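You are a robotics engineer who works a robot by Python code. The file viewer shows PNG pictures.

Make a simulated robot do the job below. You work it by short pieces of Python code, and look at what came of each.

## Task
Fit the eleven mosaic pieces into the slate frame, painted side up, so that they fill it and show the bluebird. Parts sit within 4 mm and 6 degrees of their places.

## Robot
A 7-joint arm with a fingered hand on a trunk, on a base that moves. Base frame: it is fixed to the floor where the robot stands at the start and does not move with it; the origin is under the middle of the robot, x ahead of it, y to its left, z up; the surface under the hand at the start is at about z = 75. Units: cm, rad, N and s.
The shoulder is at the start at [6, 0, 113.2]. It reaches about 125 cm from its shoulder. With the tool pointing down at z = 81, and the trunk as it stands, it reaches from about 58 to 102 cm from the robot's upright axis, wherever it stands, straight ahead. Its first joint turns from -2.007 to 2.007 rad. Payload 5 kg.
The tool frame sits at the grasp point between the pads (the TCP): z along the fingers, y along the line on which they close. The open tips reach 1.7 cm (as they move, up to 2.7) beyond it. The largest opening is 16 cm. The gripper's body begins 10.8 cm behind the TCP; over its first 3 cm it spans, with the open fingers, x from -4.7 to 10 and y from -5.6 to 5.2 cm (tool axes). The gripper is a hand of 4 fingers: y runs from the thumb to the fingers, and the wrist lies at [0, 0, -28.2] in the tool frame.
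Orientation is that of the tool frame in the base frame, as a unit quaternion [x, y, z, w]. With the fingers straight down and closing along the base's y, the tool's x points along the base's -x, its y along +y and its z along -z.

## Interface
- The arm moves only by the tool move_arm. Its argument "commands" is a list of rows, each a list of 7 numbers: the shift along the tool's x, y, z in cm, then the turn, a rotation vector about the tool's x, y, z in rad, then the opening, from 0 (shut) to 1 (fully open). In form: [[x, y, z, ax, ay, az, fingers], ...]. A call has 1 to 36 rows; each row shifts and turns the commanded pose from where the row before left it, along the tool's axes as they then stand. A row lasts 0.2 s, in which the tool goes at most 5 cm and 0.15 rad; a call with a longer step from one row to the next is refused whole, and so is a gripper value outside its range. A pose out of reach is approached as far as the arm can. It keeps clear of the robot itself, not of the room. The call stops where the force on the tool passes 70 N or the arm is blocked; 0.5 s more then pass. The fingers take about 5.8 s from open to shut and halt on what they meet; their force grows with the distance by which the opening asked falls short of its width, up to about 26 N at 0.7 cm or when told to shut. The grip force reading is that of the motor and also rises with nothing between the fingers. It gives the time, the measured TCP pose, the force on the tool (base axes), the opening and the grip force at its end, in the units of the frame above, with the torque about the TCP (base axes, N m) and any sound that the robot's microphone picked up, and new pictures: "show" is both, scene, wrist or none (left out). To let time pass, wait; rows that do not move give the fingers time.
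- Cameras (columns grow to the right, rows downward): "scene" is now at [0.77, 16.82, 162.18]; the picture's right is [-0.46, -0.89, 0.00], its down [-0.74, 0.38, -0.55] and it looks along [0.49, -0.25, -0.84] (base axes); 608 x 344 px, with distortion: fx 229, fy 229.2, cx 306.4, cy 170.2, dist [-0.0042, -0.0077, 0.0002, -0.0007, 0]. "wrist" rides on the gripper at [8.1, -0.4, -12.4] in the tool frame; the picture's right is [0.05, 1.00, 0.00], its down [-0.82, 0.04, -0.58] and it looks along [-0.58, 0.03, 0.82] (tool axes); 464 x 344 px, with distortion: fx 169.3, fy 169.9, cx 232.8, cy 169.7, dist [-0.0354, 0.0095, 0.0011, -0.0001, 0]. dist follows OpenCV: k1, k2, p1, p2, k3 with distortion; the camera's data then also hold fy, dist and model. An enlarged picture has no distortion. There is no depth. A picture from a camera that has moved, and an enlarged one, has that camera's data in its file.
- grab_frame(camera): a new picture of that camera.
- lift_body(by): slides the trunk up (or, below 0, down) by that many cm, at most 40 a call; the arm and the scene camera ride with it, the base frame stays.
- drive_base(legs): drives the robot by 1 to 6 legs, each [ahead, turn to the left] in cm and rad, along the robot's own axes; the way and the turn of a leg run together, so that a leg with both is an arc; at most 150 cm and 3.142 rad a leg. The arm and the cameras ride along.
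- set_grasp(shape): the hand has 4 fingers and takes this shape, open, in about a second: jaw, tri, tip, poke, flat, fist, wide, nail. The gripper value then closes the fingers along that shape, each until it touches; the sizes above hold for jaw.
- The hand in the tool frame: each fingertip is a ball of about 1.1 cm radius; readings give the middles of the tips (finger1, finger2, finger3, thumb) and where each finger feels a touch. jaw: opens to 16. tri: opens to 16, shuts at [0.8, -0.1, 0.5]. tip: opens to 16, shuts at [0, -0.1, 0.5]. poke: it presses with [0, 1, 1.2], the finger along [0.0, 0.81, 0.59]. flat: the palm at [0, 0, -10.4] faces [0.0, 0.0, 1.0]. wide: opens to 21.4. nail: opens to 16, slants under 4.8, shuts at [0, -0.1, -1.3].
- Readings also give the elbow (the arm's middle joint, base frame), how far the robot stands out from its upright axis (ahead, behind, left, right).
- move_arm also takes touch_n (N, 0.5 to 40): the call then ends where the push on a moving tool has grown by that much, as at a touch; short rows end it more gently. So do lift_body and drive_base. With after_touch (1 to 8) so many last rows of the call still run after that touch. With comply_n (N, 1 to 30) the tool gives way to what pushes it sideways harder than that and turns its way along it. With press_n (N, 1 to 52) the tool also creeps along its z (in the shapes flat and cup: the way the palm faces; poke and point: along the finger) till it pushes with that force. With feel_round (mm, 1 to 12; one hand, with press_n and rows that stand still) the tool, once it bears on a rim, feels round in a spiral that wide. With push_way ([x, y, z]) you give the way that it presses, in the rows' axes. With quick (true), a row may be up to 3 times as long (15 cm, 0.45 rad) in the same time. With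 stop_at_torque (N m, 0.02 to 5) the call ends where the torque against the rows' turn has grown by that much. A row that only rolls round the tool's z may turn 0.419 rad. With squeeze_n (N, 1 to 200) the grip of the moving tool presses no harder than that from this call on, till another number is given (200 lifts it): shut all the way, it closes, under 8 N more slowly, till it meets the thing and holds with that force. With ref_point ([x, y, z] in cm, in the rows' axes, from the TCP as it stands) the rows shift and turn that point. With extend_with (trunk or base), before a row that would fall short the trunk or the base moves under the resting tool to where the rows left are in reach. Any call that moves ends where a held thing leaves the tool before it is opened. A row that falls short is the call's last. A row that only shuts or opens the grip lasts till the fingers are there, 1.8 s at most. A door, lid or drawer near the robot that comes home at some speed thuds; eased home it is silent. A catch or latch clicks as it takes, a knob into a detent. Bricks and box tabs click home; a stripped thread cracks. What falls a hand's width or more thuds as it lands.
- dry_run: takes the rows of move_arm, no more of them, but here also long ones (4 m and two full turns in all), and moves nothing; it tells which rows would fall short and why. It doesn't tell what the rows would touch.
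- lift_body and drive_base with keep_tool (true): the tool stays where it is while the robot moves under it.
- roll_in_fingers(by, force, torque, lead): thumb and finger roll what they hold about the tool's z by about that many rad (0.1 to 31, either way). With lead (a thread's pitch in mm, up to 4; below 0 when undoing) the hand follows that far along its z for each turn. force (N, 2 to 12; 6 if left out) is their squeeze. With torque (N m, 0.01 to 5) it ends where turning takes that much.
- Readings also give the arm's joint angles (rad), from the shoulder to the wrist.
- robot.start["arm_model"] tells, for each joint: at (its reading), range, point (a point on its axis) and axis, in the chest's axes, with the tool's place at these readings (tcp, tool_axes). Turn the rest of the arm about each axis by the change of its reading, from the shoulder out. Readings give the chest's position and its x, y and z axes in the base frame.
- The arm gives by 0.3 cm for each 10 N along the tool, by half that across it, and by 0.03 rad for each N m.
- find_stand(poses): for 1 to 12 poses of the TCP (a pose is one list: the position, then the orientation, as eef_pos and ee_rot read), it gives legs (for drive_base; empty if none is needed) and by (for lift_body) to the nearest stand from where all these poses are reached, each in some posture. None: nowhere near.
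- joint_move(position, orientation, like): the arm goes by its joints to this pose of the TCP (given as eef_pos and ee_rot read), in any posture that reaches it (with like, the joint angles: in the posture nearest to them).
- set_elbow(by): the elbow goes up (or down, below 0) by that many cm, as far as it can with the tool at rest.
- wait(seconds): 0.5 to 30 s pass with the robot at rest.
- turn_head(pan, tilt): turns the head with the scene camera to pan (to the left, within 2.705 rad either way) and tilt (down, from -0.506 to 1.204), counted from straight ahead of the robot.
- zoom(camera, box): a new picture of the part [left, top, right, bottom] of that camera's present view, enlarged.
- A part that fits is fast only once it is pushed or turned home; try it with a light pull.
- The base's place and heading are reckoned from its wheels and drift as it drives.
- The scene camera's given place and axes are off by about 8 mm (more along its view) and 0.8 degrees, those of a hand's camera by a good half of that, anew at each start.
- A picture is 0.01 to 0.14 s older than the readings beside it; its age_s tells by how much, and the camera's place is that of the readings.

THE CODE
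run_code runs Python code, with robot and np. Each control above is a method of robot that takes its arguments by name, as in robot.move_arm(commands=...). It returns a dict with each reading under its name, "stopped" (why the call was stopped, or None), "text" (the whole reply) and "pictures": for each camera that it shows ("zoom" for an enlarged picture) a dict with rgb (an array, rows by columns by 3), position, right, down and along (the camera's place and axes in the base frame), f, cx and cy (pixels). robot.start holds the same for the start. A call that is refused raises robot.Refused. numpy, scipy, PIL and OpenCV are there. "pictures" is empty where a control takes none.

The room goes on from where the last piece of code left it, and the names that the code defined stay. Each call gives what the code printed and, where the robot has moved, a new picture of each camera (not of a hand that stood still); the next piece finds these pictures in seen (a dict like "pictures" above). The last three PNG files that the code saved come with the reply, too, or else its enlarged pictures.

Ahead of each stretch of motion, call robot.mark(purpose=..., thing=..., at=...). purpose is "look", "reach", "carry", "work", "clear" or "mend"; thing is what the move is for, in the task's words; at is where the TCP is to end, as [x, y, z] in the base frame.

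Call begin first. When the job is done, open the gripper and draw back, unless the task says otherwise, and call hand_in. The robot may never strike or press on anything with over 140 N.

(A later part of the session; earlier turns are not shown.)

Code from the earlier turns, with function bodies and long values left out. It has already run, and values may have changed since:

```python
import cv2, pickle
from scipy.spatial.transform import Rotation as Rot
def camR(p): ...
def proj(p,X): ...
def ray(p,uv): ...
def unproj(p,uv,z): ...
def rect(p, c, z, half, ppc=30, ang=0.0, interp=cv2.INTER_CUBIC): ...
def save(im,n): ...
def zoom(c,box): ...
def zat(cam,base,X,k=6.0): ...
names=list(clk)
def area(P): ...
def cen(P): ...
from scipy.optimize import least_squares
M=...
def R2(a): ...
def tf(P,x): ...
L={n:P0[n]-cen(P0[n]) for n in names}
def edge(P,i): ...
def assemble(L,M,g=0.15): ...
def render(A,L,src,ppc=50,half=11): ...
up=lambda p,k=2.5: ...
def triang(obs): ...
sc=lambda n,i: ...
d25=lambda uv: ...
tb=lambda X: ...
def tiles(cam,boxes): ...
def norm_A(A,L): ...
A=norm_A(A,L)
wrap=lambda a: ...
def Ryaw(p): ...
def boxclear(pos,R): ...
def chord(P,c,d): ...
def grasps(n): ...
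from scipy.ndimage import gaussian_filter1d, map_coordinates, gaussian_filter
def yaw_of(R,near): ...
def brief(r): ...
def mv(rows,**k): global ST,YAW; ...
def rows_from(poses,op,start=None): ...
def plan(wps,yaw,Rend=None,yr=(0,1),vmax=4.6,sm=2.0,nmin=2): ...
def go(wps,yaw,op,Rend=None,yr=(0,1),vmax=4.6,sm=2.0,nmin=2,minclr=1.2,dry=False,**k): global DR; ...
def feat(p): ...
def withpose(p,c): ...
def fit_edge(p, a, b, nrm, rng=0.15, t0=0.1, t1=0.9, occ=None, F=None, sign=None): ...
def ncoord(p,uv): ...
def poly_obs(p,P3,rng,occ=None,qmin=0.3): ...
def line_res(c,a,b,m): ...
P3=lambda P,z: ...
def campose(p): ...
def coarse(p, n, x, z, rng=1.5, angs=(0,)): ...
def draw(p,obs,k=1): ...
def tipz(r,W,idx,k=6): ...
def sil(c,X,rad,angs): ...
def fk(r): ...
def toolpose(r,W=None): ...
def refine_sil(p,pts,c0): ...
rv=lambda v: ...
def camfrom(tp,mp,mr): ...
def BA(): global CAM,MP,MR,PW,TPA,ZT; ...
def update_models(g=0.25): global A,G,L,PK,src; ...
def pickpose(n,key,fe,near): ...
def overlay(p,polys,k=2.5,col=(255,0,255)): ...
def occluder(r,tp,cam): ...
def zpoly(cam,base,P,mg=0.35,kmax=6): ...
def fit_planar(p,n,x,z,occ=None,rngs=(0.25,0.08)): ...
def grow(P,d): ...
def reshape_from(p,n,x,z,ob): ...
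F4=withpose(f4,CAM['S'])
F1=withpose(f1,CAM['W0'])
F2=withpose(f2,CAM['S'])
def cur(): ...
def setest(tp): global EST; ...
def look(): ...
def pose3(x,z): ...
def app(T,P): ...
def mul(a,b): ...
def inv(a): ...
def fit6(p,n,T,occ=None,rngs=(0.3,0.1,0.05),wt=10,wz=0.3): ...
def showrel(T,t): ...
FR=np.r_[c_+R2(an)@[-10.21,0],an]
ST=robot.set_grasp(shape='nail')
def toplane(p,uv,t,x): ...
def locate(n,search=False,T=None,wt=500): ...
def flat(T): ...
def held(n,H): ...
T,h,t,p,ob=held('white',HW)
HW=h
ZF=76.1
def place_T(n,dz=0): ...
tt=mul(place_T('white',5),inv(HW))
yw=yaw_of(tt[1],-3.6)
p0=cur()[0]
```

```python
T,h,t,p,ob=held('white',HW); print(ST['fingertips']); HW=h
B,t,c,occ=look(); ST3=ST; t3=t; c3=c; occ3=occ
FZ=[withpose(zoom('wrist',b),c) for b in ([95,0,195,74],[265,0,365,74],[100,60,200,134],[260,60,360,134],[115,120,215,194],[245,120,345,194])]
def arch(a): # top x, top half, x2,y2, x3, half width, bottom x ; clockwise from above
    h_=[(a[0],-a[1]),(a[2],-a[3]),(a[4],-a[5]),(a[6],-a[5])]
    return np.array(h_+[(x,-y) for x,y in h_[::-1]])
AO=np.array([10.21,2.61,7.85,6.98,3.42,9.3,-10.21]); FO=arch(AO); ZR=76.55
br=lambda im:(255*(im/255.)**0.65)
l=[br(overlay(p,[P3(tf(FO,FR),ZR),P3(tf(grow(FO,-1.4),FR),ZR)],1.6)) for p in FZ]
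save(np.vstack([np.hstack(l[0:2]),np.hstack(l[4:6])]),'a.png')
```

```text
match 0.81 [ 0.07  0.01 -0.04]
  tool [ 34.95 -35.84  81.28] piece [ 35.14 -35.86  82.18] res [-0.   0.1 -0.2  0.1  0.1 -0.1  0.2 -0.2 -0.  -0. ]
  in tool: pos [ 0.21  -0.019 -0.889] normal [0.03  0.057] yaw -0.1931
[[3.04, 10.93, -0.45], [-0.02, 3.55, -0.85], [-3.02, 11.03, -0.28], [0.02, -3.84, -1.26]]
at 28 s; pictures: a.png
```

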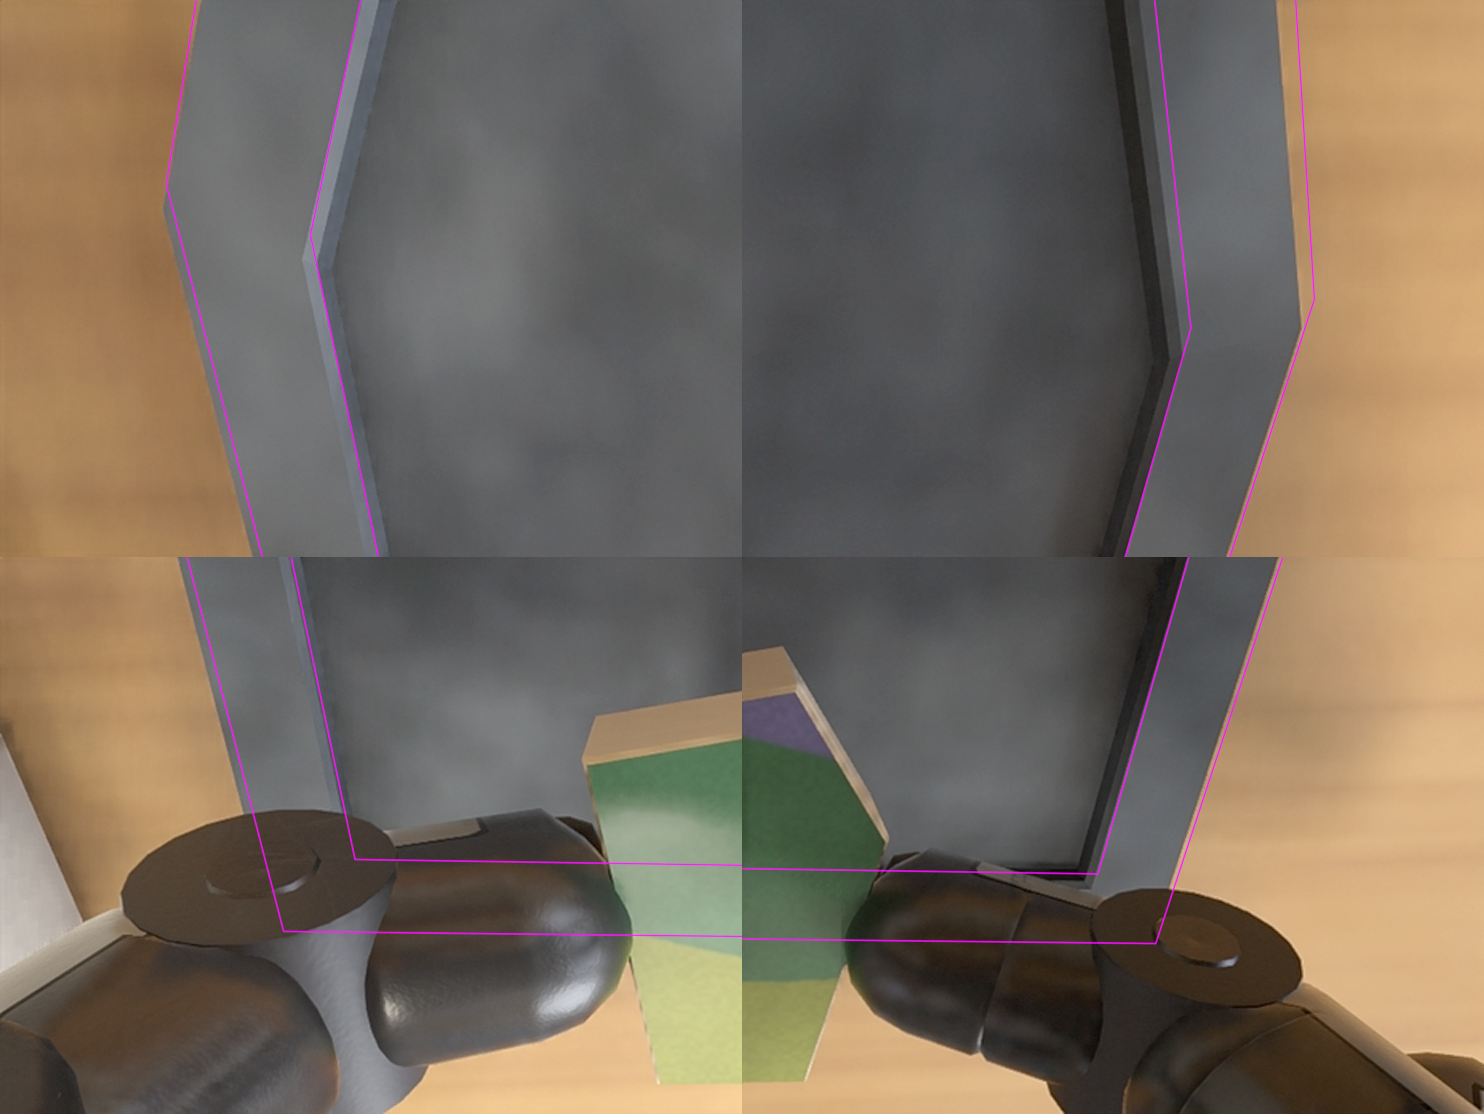

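```python
def occ_with(occ,c,T,n):
    Q=np.vstack([app(T,grow(L[n],0.25)),app(T,P3(grow(L[n],0.25),-1.3))]); pr=lambda X:(lambda v:v[:,:2]/v[:,2:])((X-c[0])@c[1].T)
    hull=cv2.convexHull(pr(Q).astype(np.float32))
    return lambda X:occ(X)|np.array([cv2.pointPolygonTest(hull,(float(a),float(b)),False)>0 for a,b in pr(X)])
oc3=occ_with(occ3,c3,mul(t3,HW),'white')
FOBS=[]
for p in FZ: FOBS+=[('W3',m) for m in poly_obs(p,P3(tf(FO,FR),ZR),0.35,oc3)]
Q=P3(tf(FO,FR),ZR)
FOBS+=[('S',m) for m in poly_obs(F4,Q,0.3) if m['i'] in (0,1,2,7)]
FOBS+=[('W0',m) for m in poly_obs(F1,Q,0.3) if m['i'] in (7,)]
PT=[('S',3,F4,d25((1041,749))),('S',5,F2,d25((356,378))),('W0',6,F1,d25((779,216))),('W0',7,F1,d25((413,208)))]
print([(k,m['i'],round(m['q'],2)) for k,m in FOBS])
def fres(x,v=False):
    cam=dict(CAM); cam['W3']=camfrom((t3[0]+x[10:13],rv(x[13:16])@t3[1]),MP,MR)
    cam['S']=(CAM['S'][0],rv(x[16:19])@CAM['S'][1]); cam['W0']=(CAM['W0'][0],rv(x[19:22])@CAM['W0'][1])
    Q=P3(tf(arch(np.r_[x[:6],-x[0]]),x[6:9]),x[9])
    e=np.concatenate([line_res(cam[k],*edge(Q,m['i']),m) for k,m in FOBS]+[0.7*(proj(withpose(p,cam[k]),Q[i])-uv) for k,i,p,uv in PT])
    if v: print(e.round(1)); return cam
    return np.r_[e/0.3,x[10:13]/0.1,x[13:16]/0.002,x[16:19]/0.0005,x[19:22]/0.001]
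rr=least_squares(fres,np.r_[AO[:6],FR,ZR,np.zeros(12)],x_scale='jac'); cam=fres(rr.x,True); print(rr.x.round(4))
AO=np.r_[rr.x[:6],-rr.x[0]]; FO=arch(AO); FR=rr.x[6:9]; ZR=rr.x[9]; c3=cam['W3']
def profile(p,i,t0,t1,occ=None):
    a,b=edge(tf(grow(FO,-1.5),FR),i); e=(b-a)/np.linalg.norm(b-a); nn=np.array([e[1],-e[0]]); o=np.arange(-0.4,0.7,0.005)
    X=a+(b-a)*np.linspace(t0,t1,200)[:,None]; Q=X[:,None]+o[None,:,None]*nn; U=proj(p,np.concatenate([Q,np.full(Q.shape[:2]+(1,),ZR)],-1)); H,W=p['rgb'].shape[:2]
    ok=((U>1)&(U<[W-2,H-2])).all((1,2)); g=p['rgb'].astype(float).mean(-1)
    pr=map_coordinates(g,[U[ok][...,1],U[ok][...,0]],order=3).mean(0); d=gaussian_filter1d(pr,2,order=1)
    pk=[j for j in range(1,len(d)-1) if abs(d[j])>abs(d[j-1]) and abs(d[j])>abs(d[j+1])]; pk=sorted(sorted(pk,key=lambda j:-abs(d[j]))[:4])
    print('edge',i,'tan %.3f'%((p['position'][:2]-a)@nn/(p['position'][2]-ZR)),[(round(o[j]+1.5,3),round(d[j],2)) for j in pk])
np.set_printoptions(legacy='1.25',suppress=True)
for k,i,t0,t1 in((0,4,.05,.97),(0,5,.05,.95),(1,2,.03,.95),(1,1,.05,.95),(3,2,.05,.95),(5,3,.01,.035)): profile(withpose(FZ[k],c3),i,t0,t1)
profile(F1,6,.1,.9);profile(F4,2,.1,.9);profile(F4,3,.05,.5)
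```

```text
[('W3', 1, np.float64(0.86)), ('W3', 4, np.float64(0.84)), ('W3', 2, np.float64(0.85)), ('W3', 4, np.float64(0.71)), ('W3', 2, np.float64(0.85)), ('S', 0, np.float64(0.87)), ('S', 1, np.float64(0.88)), ('S', 2, np.float64(0.87)), ('S', 7, np.float64(0.88)), ('W0', 7, np.float64(0.87))]
[-0.   0.   0.1  0.1 -0.1  0.1  0.1 -0.2 -0.   0.1  0.4 -0.1 -0.2 -0.3
  0.1  0.2 -0.1  0.1 -0.3 -0.4 -0.1  0.   0.  -0.   0.   0.  -0.5  0.7]
[ 1.01852e+01  2.62540e+00  7.77710e+00  6.87210e+00  3.33750e+00
  9.28480e+00  4.05206e+01 -3.88510e+01 -4.73000e-01  7.66201e+01
  7.81000e-02 -9.16000e-02  1.73000e-02  1.00000e-04  7.00000e-04
  1.80000e-03 -1.00000e-04  1.00000e-04  0.00000e+00 -3.00000e-04
  1.00000e-04 -1.00000e-03]
edge 4 tan 0.394 [(1.345, 1.9), (1.485, -3.69), (1.64, -1.95), (1.675, 0.3)]
edge 5 tan 0.383 [(1.355, 5.57), (1.39, -0.33), (1.5, -6.42), (1.65, -2.14)]
edge 2 tan 0.502 [(1.29, 0.47), (1.33, -5.1), (1.48, -1.61), (1.68, 1.21)]
edge 1 tan 0.478 [(1.34, -3.98), (1.49, -3.32), (1.68, 1.69), (1.765, 0.22)]
edge 2 tan 0.502 [(1.285, 0.4), (1.33, -4.23), (1.48, -0.75), (1.68, 0.51)]
edge 3 tan 0.592 [(1.12, 1.44), (1.44, -3.47), (1.665, 1.66), (1.77, 0.97)]
code34:27: RuntimeWarning: Mean of empty slice.
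  pr=map_coordinates(g,[U[ok][...,1],U[ok][...,0]],order=3).mean(0); d=gaussian_filter1d(pr,2,order=1)
numpy/_core/_methods.py:136: RuntimeWarning: invalid value encountered in divide
  ret = um.true_divide(
edge 6 tan -0.170 []
edge 2 tan 0.454 [(1.32, -1.35), (1.48, -1.37), (1.64, 1.64), (1.915, 0.27)]
edge 3 tan -0.609 [(1.22, 0.08), (1.405, -0.59), (1.755, 0.13), (2.08, 0.1)]
at 28 s; pictures: none, as the robot has not moved
```

```python
def lum(p):
    if '_l' not in p: p['_l']=gaussian_filter(p['rgb'].astype(np.float32)@np.array([.35,.55,.1],np.float32)/100,0.5)[...,None]
    return p['_l']
def frame_obs(p,Q,rng,occ=None,sign=1,only=None,qmin=0.55):
    out=[]
    for i in range(8):
        if only is not None and i not in only: continue
        a,b=edge(Q,i); e=(b-a)/np.linalg.norm(b-a); nn=np.array([-e[1],e[0],0])
        if only is None and (p['position']-a)@nn>-0.3: continue   # outer wall seen: skip
        tt=np.linspace(0.04,0.96,200); X=a+(b-a)*tt[:,None]; dep=(X-p['position'])@p['along']; U=proj(p,X); H,W=p['rgb'].shape[:2]
        ok=((U>3)&(U<[W-4,H-4])).all(1)&(dep>2)
        if ok.sum()<8: continue
        m=fit_edge(p,a,b,nn,rng,tt[ok][0],tt[ok][-1],occ,lum(p),sign)
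        if m and m['q']>qmin: m['i']=i; m['n']=ncoord(p,m['uv']); m['f']=p['f']; out.append(m)
    return out
Q=P3(tf(FO,FR),ZR); FOBS=[]
for p in FZ: FOBS+=[('W3',m) for m in frame_obs(withpose(p,c3),Q,0.2,oc3)]
FOBS+=[('S',m) for m in frame_obs(F4,Q,0.25,only=(0,1,2,7))]+[('W0',m) for m in frame_obs(F1,Q,0.25,only=(7,))]
print([(k,m['i'],m['d'].round(2)) for k,m in FOBS])
# chamfer top corner at the bottom right, clicked in the wrist tile
save(br(up(FZ[5]['rgb'][160:230,170:270],12)),'a.png')
rr=least_squares(fres,np.r_[AO[:6],FR,ZR,np.zeros(12)],x_scale='jac'); cam=fres(rr.x,True); print(rr.x.round(4))
AO=np.r_[rr.x[:6],-rr.x[0]]; FO=arch(AO); FR=rr.x[6:9]; ZR=rr.x[9]; c3=cam['W3']
for k,i,t0,t1 in((0,4,.05,.97),(0,5,.05,.95),(1,2,.03,.95),(1,1,.05,.95),(3,2,.05,.95),(5,3,.01,.025)): profile(withpose(FZ[k],c3),i,t0,t1)
profile(F4,2,.1,.9);profile(F4,3,.05,.5)
WALL=[('sun',4,0),('sun',5,1),('leafsun',3,1),('leafsun',4,2),('tail',2,2),('purple',3,2),('purple',0,3),('white',0,3),('red',2,3),('red',3,4),('branch',2,4),('head',0,4),('head',1,5),('sky',3,6),('sky',4,7),('sun',3,7)]
def gapline(p,q,r,t):
    d=(q-p)/np.linalg.norm(q-p); nn=np.array([-d[1],d[0]]); return np.array([(r-p)@nn,(t-p)@nn])
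def fit_mosaic(FI):
    def res(x,v=False):
        P={n:tf(L[n],x[3*k:3*k+3]) for k,n in enumerate(names)}; o=[]
        for a,i,b,j in M:
            w=min(1,np.linalg.norm(np.subtract(*edge(P[a],i)))/2); o.append(w*(gapline(*edge(P[a],i),*edge(P[b],j))-x[33]))
        for a,i,j in WALL: o.append(-gapline(*edge(FI,j),*edge(P[a],i))-x[34])
        return np.concatenate(o)
    r=least_squares(res,np.r_[np.concatenate([A[n] for n in names]),.2,.1],loss='soft_l1',f_scale=0.02)
    print('paint gap, wall gap',r.x[33:].round(3),'res',r.fun.round(2))
    return {n:r.x[3*k:3*k+3] for k,n in enumerate(names)}
A2=fit_mosaic(grow(FO,-1.5)); print({n:(A2[n]-A[n]).round(3) for n in names})
```

```text
[('W3', 4, array([0.01, 0.01])), ('W3', 5, array([-0., -0.])), ('W3', 1, array([0.01, 0.01])), ('W3', 2, array([0.02, 0.02])), ('W3', 4, array([0.01, 0.01])), ('W3', 2, array([0.02, 0.02])), ('W3', 4, array([0.02, 0.02])), ('W3', 2, array([0.03, 0.03])), ('S', 0, array([0.02, 0.06])), ('S', 1, array([0.06, 0.06])), ('S', 2, array([0.02, 0.02])), ('S', 7, array([0.05, 0.05])), ('W0', 7, array([0.2, 0.2]))]
[-0.  -0.   0.   0.1  0.  -0.1 -0.1 -0.   0.1  0.   0.1  0.1 -0.1 -0.1
  0.   0.1  0.3 -0.4 -0.3 -0.3 -0.   0.3  0.1  0.2 -1.5 -0.9  0.2 -0.1
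  0.  -0.2  0.   0.1 -1.7  2.8]
[ 10.2279   2.6105   7.7262   6.9036   3.3306   9.2841  40.5419 -38.8608
  -0.4712  76.6711   0.109   -0.1146   0.0268  -0.0003  -0.0005   0.0035
  -0.0002   0.0001   0.0001  -0.0004   0.0002  -0.0022]
edge 4 tan 0.395 [(1.35, 1.78), (1.495, -3.71), (1.645, -1.95), (1.745, 0.33)]
edge 5 tan 0.384 [(1.35, 5.55), (1.385, -0.34), (1.495, -6.45), (1.645, -2.15)]
edge 2 tan 0.503 [(1.31, 0.53), (1.35, -5.13), (1.5, -1.66), (1.7, 1.16)]
edge 1 tan 0.479 [(1.35, -4.02), (1.5, -3.39), (1.685, 1.71), (1.77, 0.22)]
edge 2 tan 0.503 [(1.31, 0.43), (1.35, -4.33), (1.5, -0.78), (1.7, 0.53)]
edge 3 tan 0.596 [(1.15, 2.72), (1.42, -0.8), (1.53, -3.56), (1.755, 1.35)]
edge 2 tan 0.455 [(1.345, -1.35), (1.51, -1.36), (1.665, 1.63), (1.94, 0.27)]
edge 3 tan -0.609 [(1.205, 0.08), (1.385, -0.59), (1.735, 0.13), (2.065, 0.1)]
paint gap, wall gap [0.178 0.1  ] res [ 0.01 -0.    0.02  0.02  0.01 -0.02  0.    0.02  0.01  0.02 -0.01 -0.
 -0.07 -0.06 -0.01  0.1   0.01  0.    0.04 -0.04  0.    0.01 -0.01 -0.
  0.02  0.01 -0.03 -0.02  0.01 -0.01  0.    0.03 -0.02 -0.   -0.   -0.01
  0.   -0.07  0.   -0.    0.02 -0.03 -0.04  0.01 -0.01 -0.03 -0.02  0.
  0.03  0.01  0.02 -0.   -0.01  0.01  0.    0.   -0.01 -0.    0.    0.01
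  0.05  0.01 -0.06 -0.07  0.   -0.01 -0.06  0.01  0.01 -0.01  0.02  0.03]
{'breast': array([-0.017, -0.012, -0.002]), 'leafsun': array([-0.067,  0.135,  0.009]), 'white': array([ 0.017,  0.043, -0.008]), 'red': array([ 0.052,  0.007, -0.007]), 'wing': array([-0.073,  0.019,  0.   ]), 'head': array([-0.07 , -0.1  , -0.005]), 'sun': array([-0.074,  0.112, -0.014]), 'sky': array([-0.075, -0.023,  0.006]), 'tail': array([-0.025,  0.079,  0.009]), 'branch': array([-0.019, -0.081, -0.01 ]), 'purple': array([0.052, 0.079, 0.004])}
at 28 s; pictures: a.png
```

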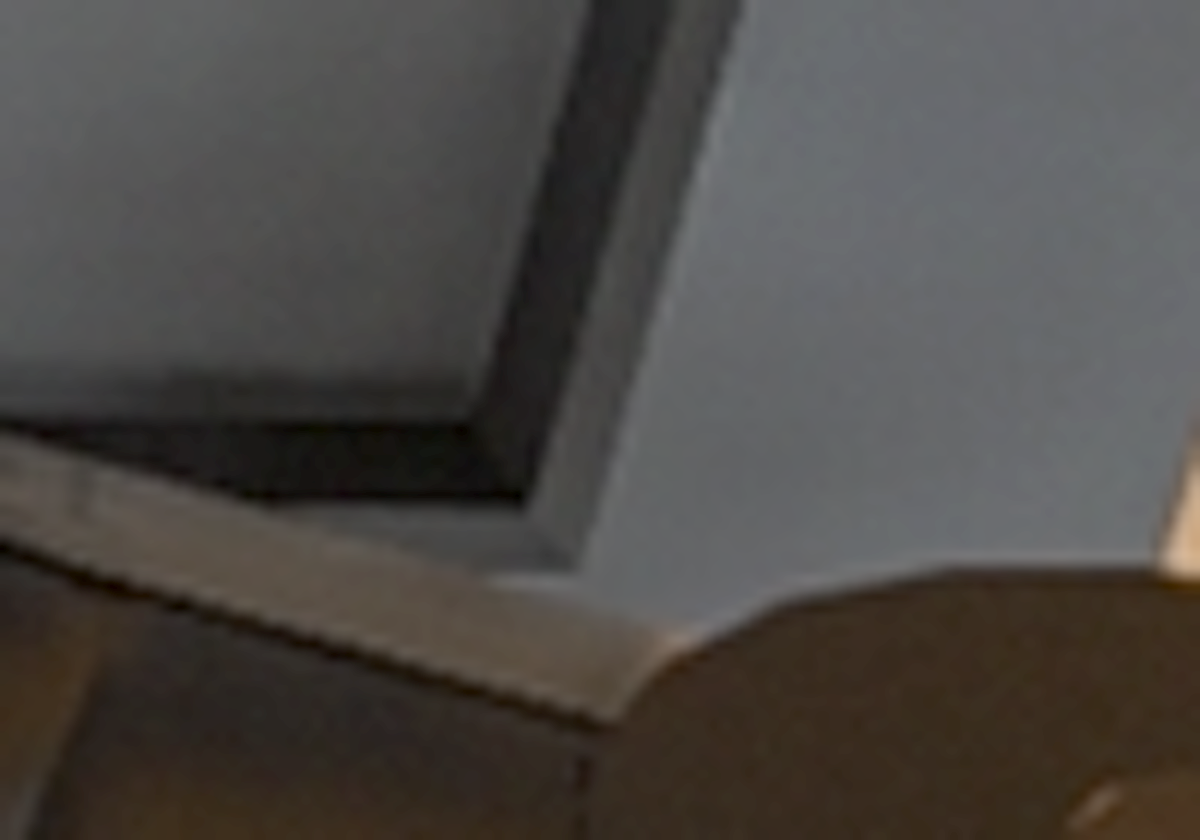

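```python
import time
FOBS=[(k,m) for k,m in FOBS if k!='W0']
RW=1.45
def fcurves(FO): return [P3(FO,0),P3(grow(FO,-1.35),0),P3(grow(FO,-1.45),-0.1),P3(grow(FO,-1.45),-0.5)]
cl=lambda u,v:np.array([(u+.5)/12-.5+170,(v+.5)/12-.5+160])
PT2=[(1,cl(580,575)),(2,cl(527,505)),(3,cl(470,422))]
def fres2(x,v=False):
    c=camfrom((t3[0]+x[10:13],rv(x[13:16])@t3[1]),MP,MR); C=fcurves(arch(np.r_[x[:6],-x[0]])); T=pose3(x[6:9],x[9])
    e=np.concatenate([proj(withpose(FZ[5],c),app(T,C[k])[3])-uv for k,uv in PT2])
    if v: print(e.round(1))
    return np.r_[fres(x),e/0.5]
rr=least_squares(fres2,np.r_[AO[:6],FR,ZR,np.zeros(12)],x_scale='jac'); cam=fres(rr.x,True); fres2(rr.x,True); print(rr.x.round(4))
AO=np.r_[rr.x[:6],-rr.x[0]]; FO=arch(AO); FR=rr.x[6:9]; ZR=rr.x[9]; c3=cam['W3']; ZF=ZR-0.5
A=fit_mosaic(grow(FO,-1.5)); print(grow(FO,-1.5).round(2))
t0=time.time()
def alltiles(k=4,rows=3):
    w,h=464/k,344/k
    return [zoom('wrist',[i*w,j*h,(i+1)*w,(j+1)*h]) for j in range(rows) for i in range(k)]
TL=alltiles(5,3); print(time.time()-t0)
print([(p['f'],p['cx'],p['cy']) for p in TL])
```

```text
[-0.  -0.1  0.   0.1 -0.  -0.1  0.  -0.   0.1  0.   0.1  0.  -0.1 -0.1
  0.  -0.1  0.3  0.1 -0.2 -0.3  0.1  0.  -0.1 -0.1  0.1  0.1  0.  -0.3
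  0.  -0.  -0.  -0. ]
[-0.1 -0.3  0.3  0.4  0.1 -0.2]
[ 10.209    2.6222   7.8358   6.8463   3.3348   9.2863  40.496  -38.8068
  -0.4736  76.6582   0.0715  -0.0554   0.0196   0.0003  -0.0006   0.0013
   0.0002   0.0003  -0.0001  -0.0003   0.0003  -0.    ]
paint gap, wall gap [0.182 0.092] res [ 0.01 -0.    0.03  0.03  0.01 -0.02  0.    0.02  0.01  0.02 -0.01  0.
 -0.08 -0.05 -0.01  0.08  0.01  0.01  0.04 -0.03  0.    0.01 -0.01 -0.
  0.02  0.   -0.02 -0.01  0.   -0.    0.01  0.01 -0.04 -0.01 -0.01 -0.01
  0.   -0.04  0.   -0.    0.02  0.01 -0.05 -0.01 -0.01 -0.03 -0.02  0.
  0.04  0.01  0.02  0.   -0.01  0.01  0.   -0.   -0.01 -0.    0.01  0.01
  0.05  0.01 -0.06 -0.07  0.   -0.01 -0.02  0.01 -0.01 -0.01  0.01  0.01]
[[ 8.71 -2.23]
 [ 6.74 -5.73]
 [ 2.95 -7.79]
 [-8.71 -7.79]
 [-8.71  7.79]
 [ 2.95  7.79]
 [ 6.74  5.73]
 [ 8.71  2.23]]
7.410390853881836
[(817.1, 1159.3, 847.8), (802.9, 689.4, 832.4), (811.2, 235.7, 836.3), (801.9, -217.5, 832.0), (815.0, -686.0, 846.2), (805.2, 1144.4, 500.2), (812.2, 691.1, 499.8), (833.8, 236.0, 504.5), (812.2, -219.6, 499.8), (803.1, -670.8, 499.3), (803.1, 1141.4, 164.6), (820.7, 693.5, 163.4), (843.7, 235.8, 162.6), (820.7, -221.5, 163.4), (801.7, -668.9, 164.6)]
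at 28 s; pictures: 139_zoom.png, 140_zoom.png, 141_zoom.png
```

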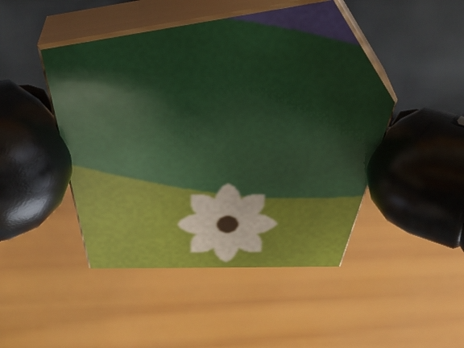

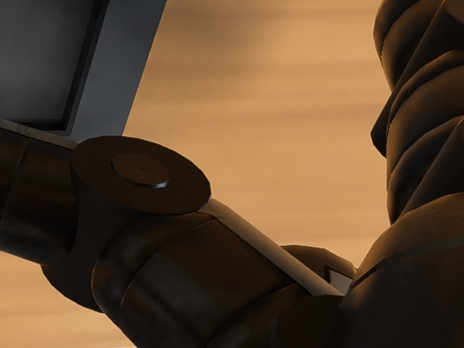

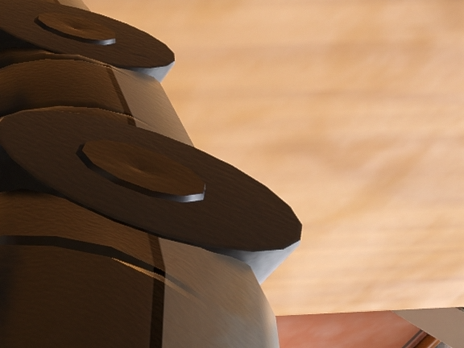

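```python
def stitch(TL,c):
    f,cx,cy,W,H=800.,1200.,880.,2400,1100; out=np.zeros((H,W,3),np.uint8); best=np.zeros((H,W),np.float32)
    for p in TL:
        k=f/p['f']; Mx=np.array([[k,0,cx-k*p['cx']],[0,k,cy-k*p['cy']]]); h,w=p['rgb'].shape[:2]
        wt=np.minimum.outer(np.minimum(np.arange(h)+1,h-np.arange(h)),np.minimum(np.arange(w)+1,w-np.arange(w))).astype(np.float32)
        im=cv2.warpAffine(np.ascontiguousarray(p['rgb']),Mx,(W,H),flags=cv2.INTER_CUBIC,borderMode=cv2.BORDER_REPLICATE); ww=cv2.warpAffine(wt,Mx,(W,H)); m=ww>best; out[m]=im[m]; best[m]=ww[m]
    return withpose(dict(rgb=out,f=f,cx=cx,cy=cy,valid=cv2.erode((best>0).astype(np.uint8),np.ones((15,15),np.uint8))),c)
def alltiles():
    w,h=100,74
    return [zoom('wrist',[i*91,j*69,i*91+w,j*69+h]) for j in range(3) for i in range(5)]
PL={}   # placed pieces: pose in the mosaic frame
def TF(): return pose3(FR,ZR)
def plT(x): return mul(TF(),pose3(x,0.7))
def validocc(p,occ):
    def f(X):
        U=proj(p,X).round().astype(int); ins=(U[:,0]>=0)&(U[:,0]<2400)&(U[:,1]>=0)&(U[:,1]<1100); v=np.zeros(len(X),bool); v[ins]=p['valid'][U[ins,1],U[ins,0]]>0
        return occ(X)|~v
    return f
VIEWS=[]
def measure(n=None,H=None,big=None,verbose=True):
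    global PL,BIG
    B,t,c,occ=look(); big=stitch(alltiles(),c) if big is None else withpose(big,c); lum(big); BIG=big
    if n:
        T=mul(t,H); x,q=coarse(big,n,flat(T),T[0][2],0.8,np.arange(-0.12,0.13,0.04))
        if np.abs(x-flat(T)).max()>0.15 and q>0.7: print('  shifted in hand',x-flat(T)); T=(np.r_[x[:2],T[0][2]],rv([0,0,x[2]-flat(T)[2]])@T[1])
        T,obh,eh=fit6(big,n,T,validocc(big,occ)); H=mul(inv(t),T)
    C=[app(TF(),q) for q in fcurves(FO)]; ks=list(PL); x=np.zeros(6+3*len(ks))
    tp=lambda x:(t[0]+x[:3],rv(x[3:6])@t[1]); px=lambda x,j:PL[ks[j]]+x[6+3*j:9+3*j]
    for it,rg in enumerate((0.4,0.15,0.06)):
        tt=tp(x); c=camfrom(tt,MP,MR); p=withpose(big,c); o1=validocc(p,occluder(ST,tt,c))
        if n: o1=occ_with(o1,c,mul(tt,H),n)
        o2=o1
        for j,k in enumerate(ks): o2=occ_with(o2,c,plT(px(x,j)),k)
        fo=[(0,m) for m in frame_obs(p,C[0],rg,o2)]
        if it==2:
            for k in (1,2): fo+=[(k,m) for m in frame_obs(p,C[k],0.045,o2,None,qmin=0.45) if abs(m['d']).max()<0.035]
        po=[(j,m) for j,k in enumerate(ks) for m in poly_obs(p,app(plT(px(x,j)),L[k]),min(rg,0.07) if len(ks)>1 else rg,o1,0.5)] if it>0 else []
        def f(x,raw=False):
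            c=camfrom(tp(x),MP,MR); P=[app(plT(px(x,j)),L[k]) for j,k in enumerate(ks)]
            e=np.concatenate([line_res(c,*edge(C[k],m['i']),m)*(1 if k==0 else 0.6) for k,m in fo]+[0.7*line_res(c,*edge(P[j],m['i']),m) for j,m in po])
            if raw: return e
            return np.r_[e/0.4,x[:3]/0.12,x[3:6]/0.0015,(x[6:].reshape(-1,3)/[0.015,0.015,0.005]).ravel()]
        rr=least_squares(f,x,loss='soft_l1',x_scale='jac'); x=rr.x
    tt=tp(x); c=camfrom(tt,MP,MR); p=withpose(big,c); setest(tt); e=f(x,True); sd=np.sqrt(np.diag(np.linalg.inv(rr.jac.T@rr.jac)))
    print('  frame edges',[(k,m['i']) for k,m in fo],'piece edges',len(po),'rms %.2f'%e.std(),'corr',x[:3].round(2),x[3:6].round(4),'sd',sd[:3].round(3))
    new={k:px(x,j) for j,k in enumerate(ks)}
    for j,k in enumerate(ks):
        if np.abs(x[6+3*j:9+3*j]*[1,1,3]).max()>0.02: print('  placed',k,'changed by',x[6+3*j:9+3*j].round(3),'edges',sum(jj==j for jj,_ in po))
    PL=new
    V=dict(t=t,tt=tt,p=p,fo=fo,po=[(ks[j],m) for j,m in po],H=H,n=n,occ=o1,ST=ST,PL=dict(PL)); VIEWS.append(V)
    im=draw(p,[m for _,m in fo]+[m for _,m in po]+(obh if n else [])); save(br(im[20:1080,350:2050]),'a.png')
    if n:
        V['obh']=obh; Tm=mul(inv(TF()),mul(tt,H)); V['Tm']=Tm; d=flat(Tm)-A[n]; d[2]=wrap(d[2])
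        print('  held edges',len(obh),'rms %.2f'%eh.std(),'in tool',H[0].round(3),H[1][:2,2].round(3)); print('  off place',d.round(3),'bottom above floor %.3f'%(Tm[0][2]-0.7),'tilt',Tm[1][:2,2].round(4))
    return V
V=measure('white',HW)
```

```text
frame edges [(0, 1), (0, 2), (0, 4), (0, 5), (1, 1), (1, 2), (1, 4), (1, 5), (2, 1), (2, 2), (2, 4), (2, 5)] piece edges 0 rms 0.12 corr [ 0.08 -0.05  0.02] [-0.0001 -0.0001  0.0011] sd [0.013 0.013 0.008]
  held edges 5 rms 0.07 in tool [ 0.212 -0.019 -0.892] [0.029 0.059]
  off place [ 0.151 -0.056  0.016] bottom above floor 4.844 tilt [-0.0027 -0.0031]
at 28 s; pictures: a.png
```

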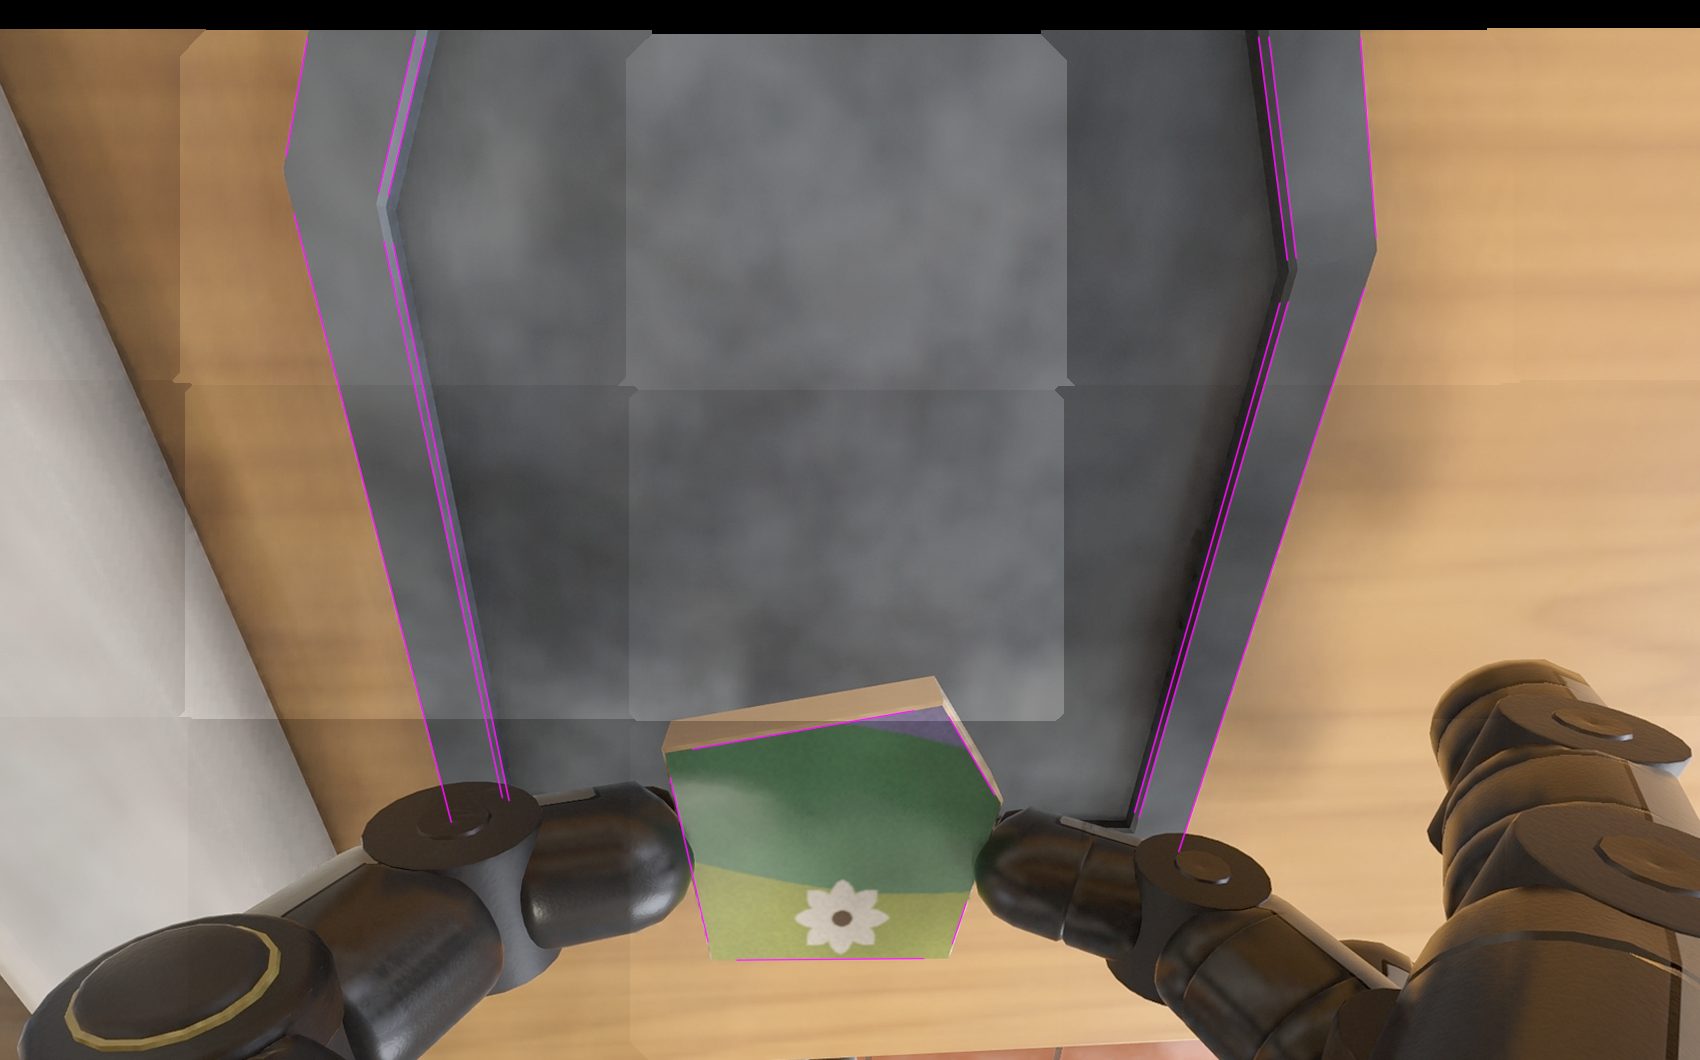

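```python
def stitch(TL,c):
    f,cx,cy,W,H=800.,1200.,880.,2400,1100; ims=[];ws=[]
    for p in TL:
        k=f/p['f']; Mx=np.array([[k,0,cx-k*p['cx']],[0,k,cy-k*p['cy']]]); h,w=p['rgb'].shape[:2]
        wt=np.outer(np.minimum(np.minimum(np.arange(h),h-1-np.arange(h)),20),np.minimum(np.minimum(np.arange(w),w-1-np.arange(w)),30)).astype(np.float32)
        ims.append(cv2.warpAffine(np.ascontiguousarray(p['rgb']),Mx,(W,H),flags=cv2.INTER_CUBIC,borderMode=cv2.BORDER_REPLICATE)); ws.append(cv2.warpAffine(wt,Mx,(W,H)))
    n=len(TL); rows=[np.ones(n)*0.1]; b=[0]; sm=[w[::3,::3]>0 for w in ws]
    for i in range(n):
        for j in range(i):
            m=sm[i]&sm[j]
            if m.sum()>50:
                r_=np.zeros(n); r_[i]=1;r_[j]=-1; rows.append(r_); b.append(np.log(ims[j][::3,::3][m].mean()/ims[i][::3,::3][m].mean()))
    g=np.exp(np.linalg.lstsq(np.array(rows),np.array(b),rcond=None)[0]); S=sum(ws)
    out=sum(im*(w*np.float32(gi))[...,None] for im,w,gi in zip(ims,ws,g))/np.maximum(S,1e-6)[...,None]
    return withpose(dict(rgb=np.clip(out+.5,0,255).astype(np.uint8),f=f,cx=cx,cy=cy,valid=cv2.erode((S>0).astype(np.uint8),np.ones((15,15),np.uint8))),c)
def target_tool(n,H,hgt,x=None):
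    return mul(mul(TF(),pose3(A[n] if x is None else x,0.7+hgt)),inv(H))
def step(tt,op,nrows=3,lead=1.0,extra=[],**k):
    p0,R0=cur(); dr=Rot.from_matrix(tt[1]@R0.T).as_rotvec(); ps=[]
    for i in range(1,nrows+1):
        u=i/nrows; fz=np.sin(u*np.pi/2)**1.3; fl=min(1,fz*lead)
        ps.append((p0+(tt[0]-p0)*[fl,fl,fz],rv(dr*fl)@R0))
    print('  step',(tt[0]-p0).round(3),dr.round(4)); return mv(rows_from(ps,op)+extra,**k)
OP=4.4/16
r=step(target_tool('white',V['H'],0.85),OP,4,1.3)
V=measure('white',V['H'])
```

```text
step [-0.111  0.121 -3.993] [-0.0015  0.0038 -0.0163]
t 29.2 pos [34.81, -35.8, 77.3] yaw -3.6388 zaxis [-0.0017 -0.0635] F [0.5, 0.9, -0.9] w 5.07 ff 2.7 stop None
   tips [-0.02, 3.55, -0.85] [0.02, -3.84, -1.26] q [0.695, 0.658, -0.192, 2.347, 0.641, 0.122, 0.586] chest [0.07, -0.01, 113.12] {'touch': [None, [0.11, 2.61, -0.77], None, [0.13, -2.62, -1.02]], "joints allow a turn about the tool's z of": [2.967, -5.411]}
  frame edges [(0, 1), (0, 2), (0, 3), (0, 4), (0, 5), (1, 1), (1, 2), (1, 5), (2, 1), (2, 2), (2, 4), (2, 5)] piece edges 0 rms 0.16 corr [0.11 0.01 0.05] [-0.0013 -0.0006  0.001 ] sd [0.008 0.009 0.005]
  held edges 5 rms 0.65 in tool [ 0.223 -0.024 -0.927] [0.035 0.067]
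  off place [ 0.054 -0.03  -0.008] bottom above floor 0.897 tilt [ 0.0047 -0.0094]
at 29 s; pictures: scene, wrist, a.png
```

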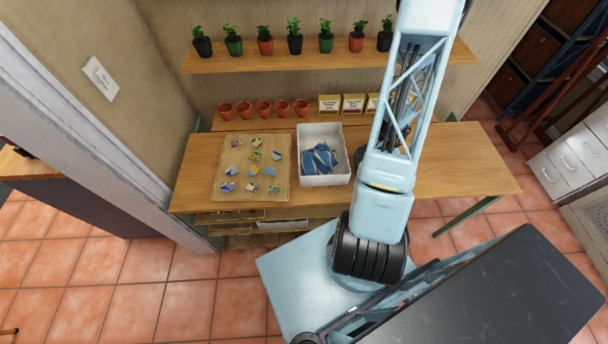

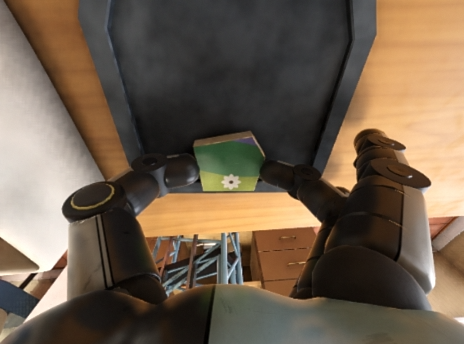

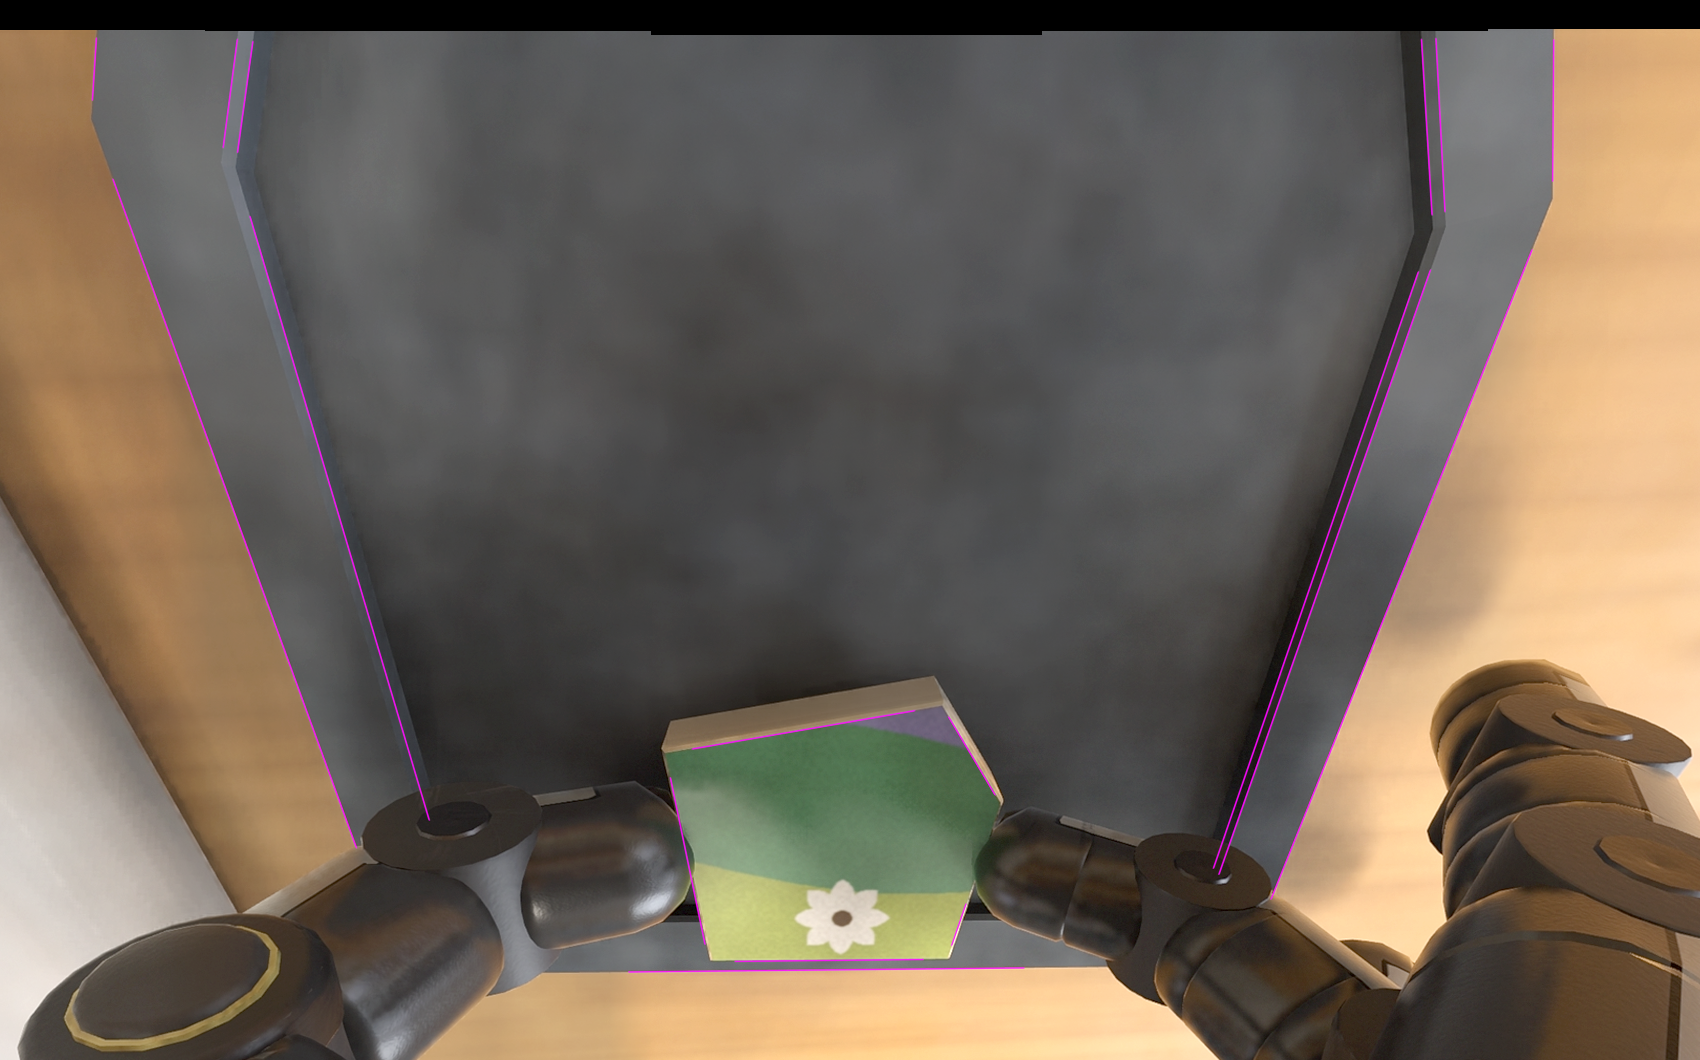

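```python
BEIGE=np.array([0.17,0.7*-0.27])
def fit_edge(p,a,b,nrm,rng=0.15,t0=0.1,t1=0.9,occ=None,F=None,sign=None):
    paint=F is None; F=feat(p) if F is None else F; H,W=F.shape[:2]
    t=np.linspace(t0,t1,64); X=a+(b-a)*t[:,None]
    if ((X-p['position'])@p['along']).min()<1: return None
    U=proj(p,X); e=U[-1]-U[0]; e/=np.linalg.norm(e); nn=np.array([-e[1],e[0]])
    k=(proj(p,X[32]+0.1*nrm)-U[32])@nn/0.1
    if k<0: nn=-nn;k=-k
    cw=(proj(p,X[32]+0.05*nrm-[0,0,0.05])-U[32])@nn
    R=max(rng*k,2.5)
    ok=(U[:,0]>R+2)&(U[:,0]<W-R-3)&(U[:,1]>R+2)&(U[:,1]<H-R-3)
    if occ is not None: ok&=~occ(X)
    if ok.sum()<12: return None
    U=U[ok]; sP=(U-U[0])@e; ln=sP[-1]; sP/=ln
    st=0.25; o=np.arange(-R-2,R+2+1e-6,st); Q=U[:,None]+o[None,:,None]*nn
    pr=np.stack([map_coordinates(F[...,c],[Q[...,1],Q[...,0]],order=1,mode='nearest') for c in range(F.shape[2])],-1)
    gr=(gaussian_filter1d(pr,2.0,axis=1,order=1,mode='nearest')/st)[:,8:-8]
    gm=np.linalg.norm(gr,axis=-1) if sign is None else np.maximum(sign*gr[...,0],0)
    if paint and cw>1.3:
        dv=BEIGE-pr[:,:8,:2].mean(1); dn=np.linalg.norm(dv,axis=1,keepdims=True)
        gm=np.maximum((gr[...,:2]*(dv/(dn+0.02))[:,None]).sum(-1),0)
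        gn=gm/(gm.max(1,keepdims=True)+0.015)*np.minimum(1,dn/0.1)
    else: gn=gm/(gm.max(1,keepdims=True)+0.02)
    n=gn.shape[1]; sk=max(1,n//60); ii=np.arange(0,n,sk); rowi=np.arange(len(U))
    def score(I,J):
        ix=np.clip(I[:,None,None]*(1-sP)+J[None,:,None]*sP,0,n-1.001); i0=ix.astype(int); fr=ix-i0
        return (gn[rowi,i0]*(1-fr)+gn[rowi,i0+1]*fr).mean(-1)
    S=score(ii*1.,ii*1.); i,j=np.unravel_index(S.argmax(),S.shape)
    I=ii[i]+np.linspace(-sk-1,sk+1,17);J=ii[j]+np.linspace(-sk-1,sk+1,17); S=score(I,J); i,j=np.unravel_index(S.argmax(),S.shape)
    return dict(uv=np.array([U[0]+(I[i]*st-R)*nn,U[-1]+(J[j]*st-R)*nn]),q=S.max(),ln=ln,k=k,cw=cw,d=np.array([I[i]*st-R,J[j]*st-R])/k)
V=measure('white',VIEWS[0]['H'],big=BIG)
```

```text
frame edges [(0, 1), (0, 2), (0, 4), (0, 5), (1, 1), (1, 2), (1, 5), (2, 1), (2, 2), (2, 4), (2, 5)] piece edges 0 rms 0.14 corr [0.11 0.01 0.05] [-0.0012 -0.0007  0.0011] sd [0.008 0.01  0.007]
  held edges 5 rms 0.22 in tool [ 0.2   -0.02  -0.887] [0.038 0.059]
  off place [ 0.025 -0.037 -0.001] bottom above floor 0.860 tilt [ 0.0078 -0.0018]
at 29 s; pictures: a.png
```

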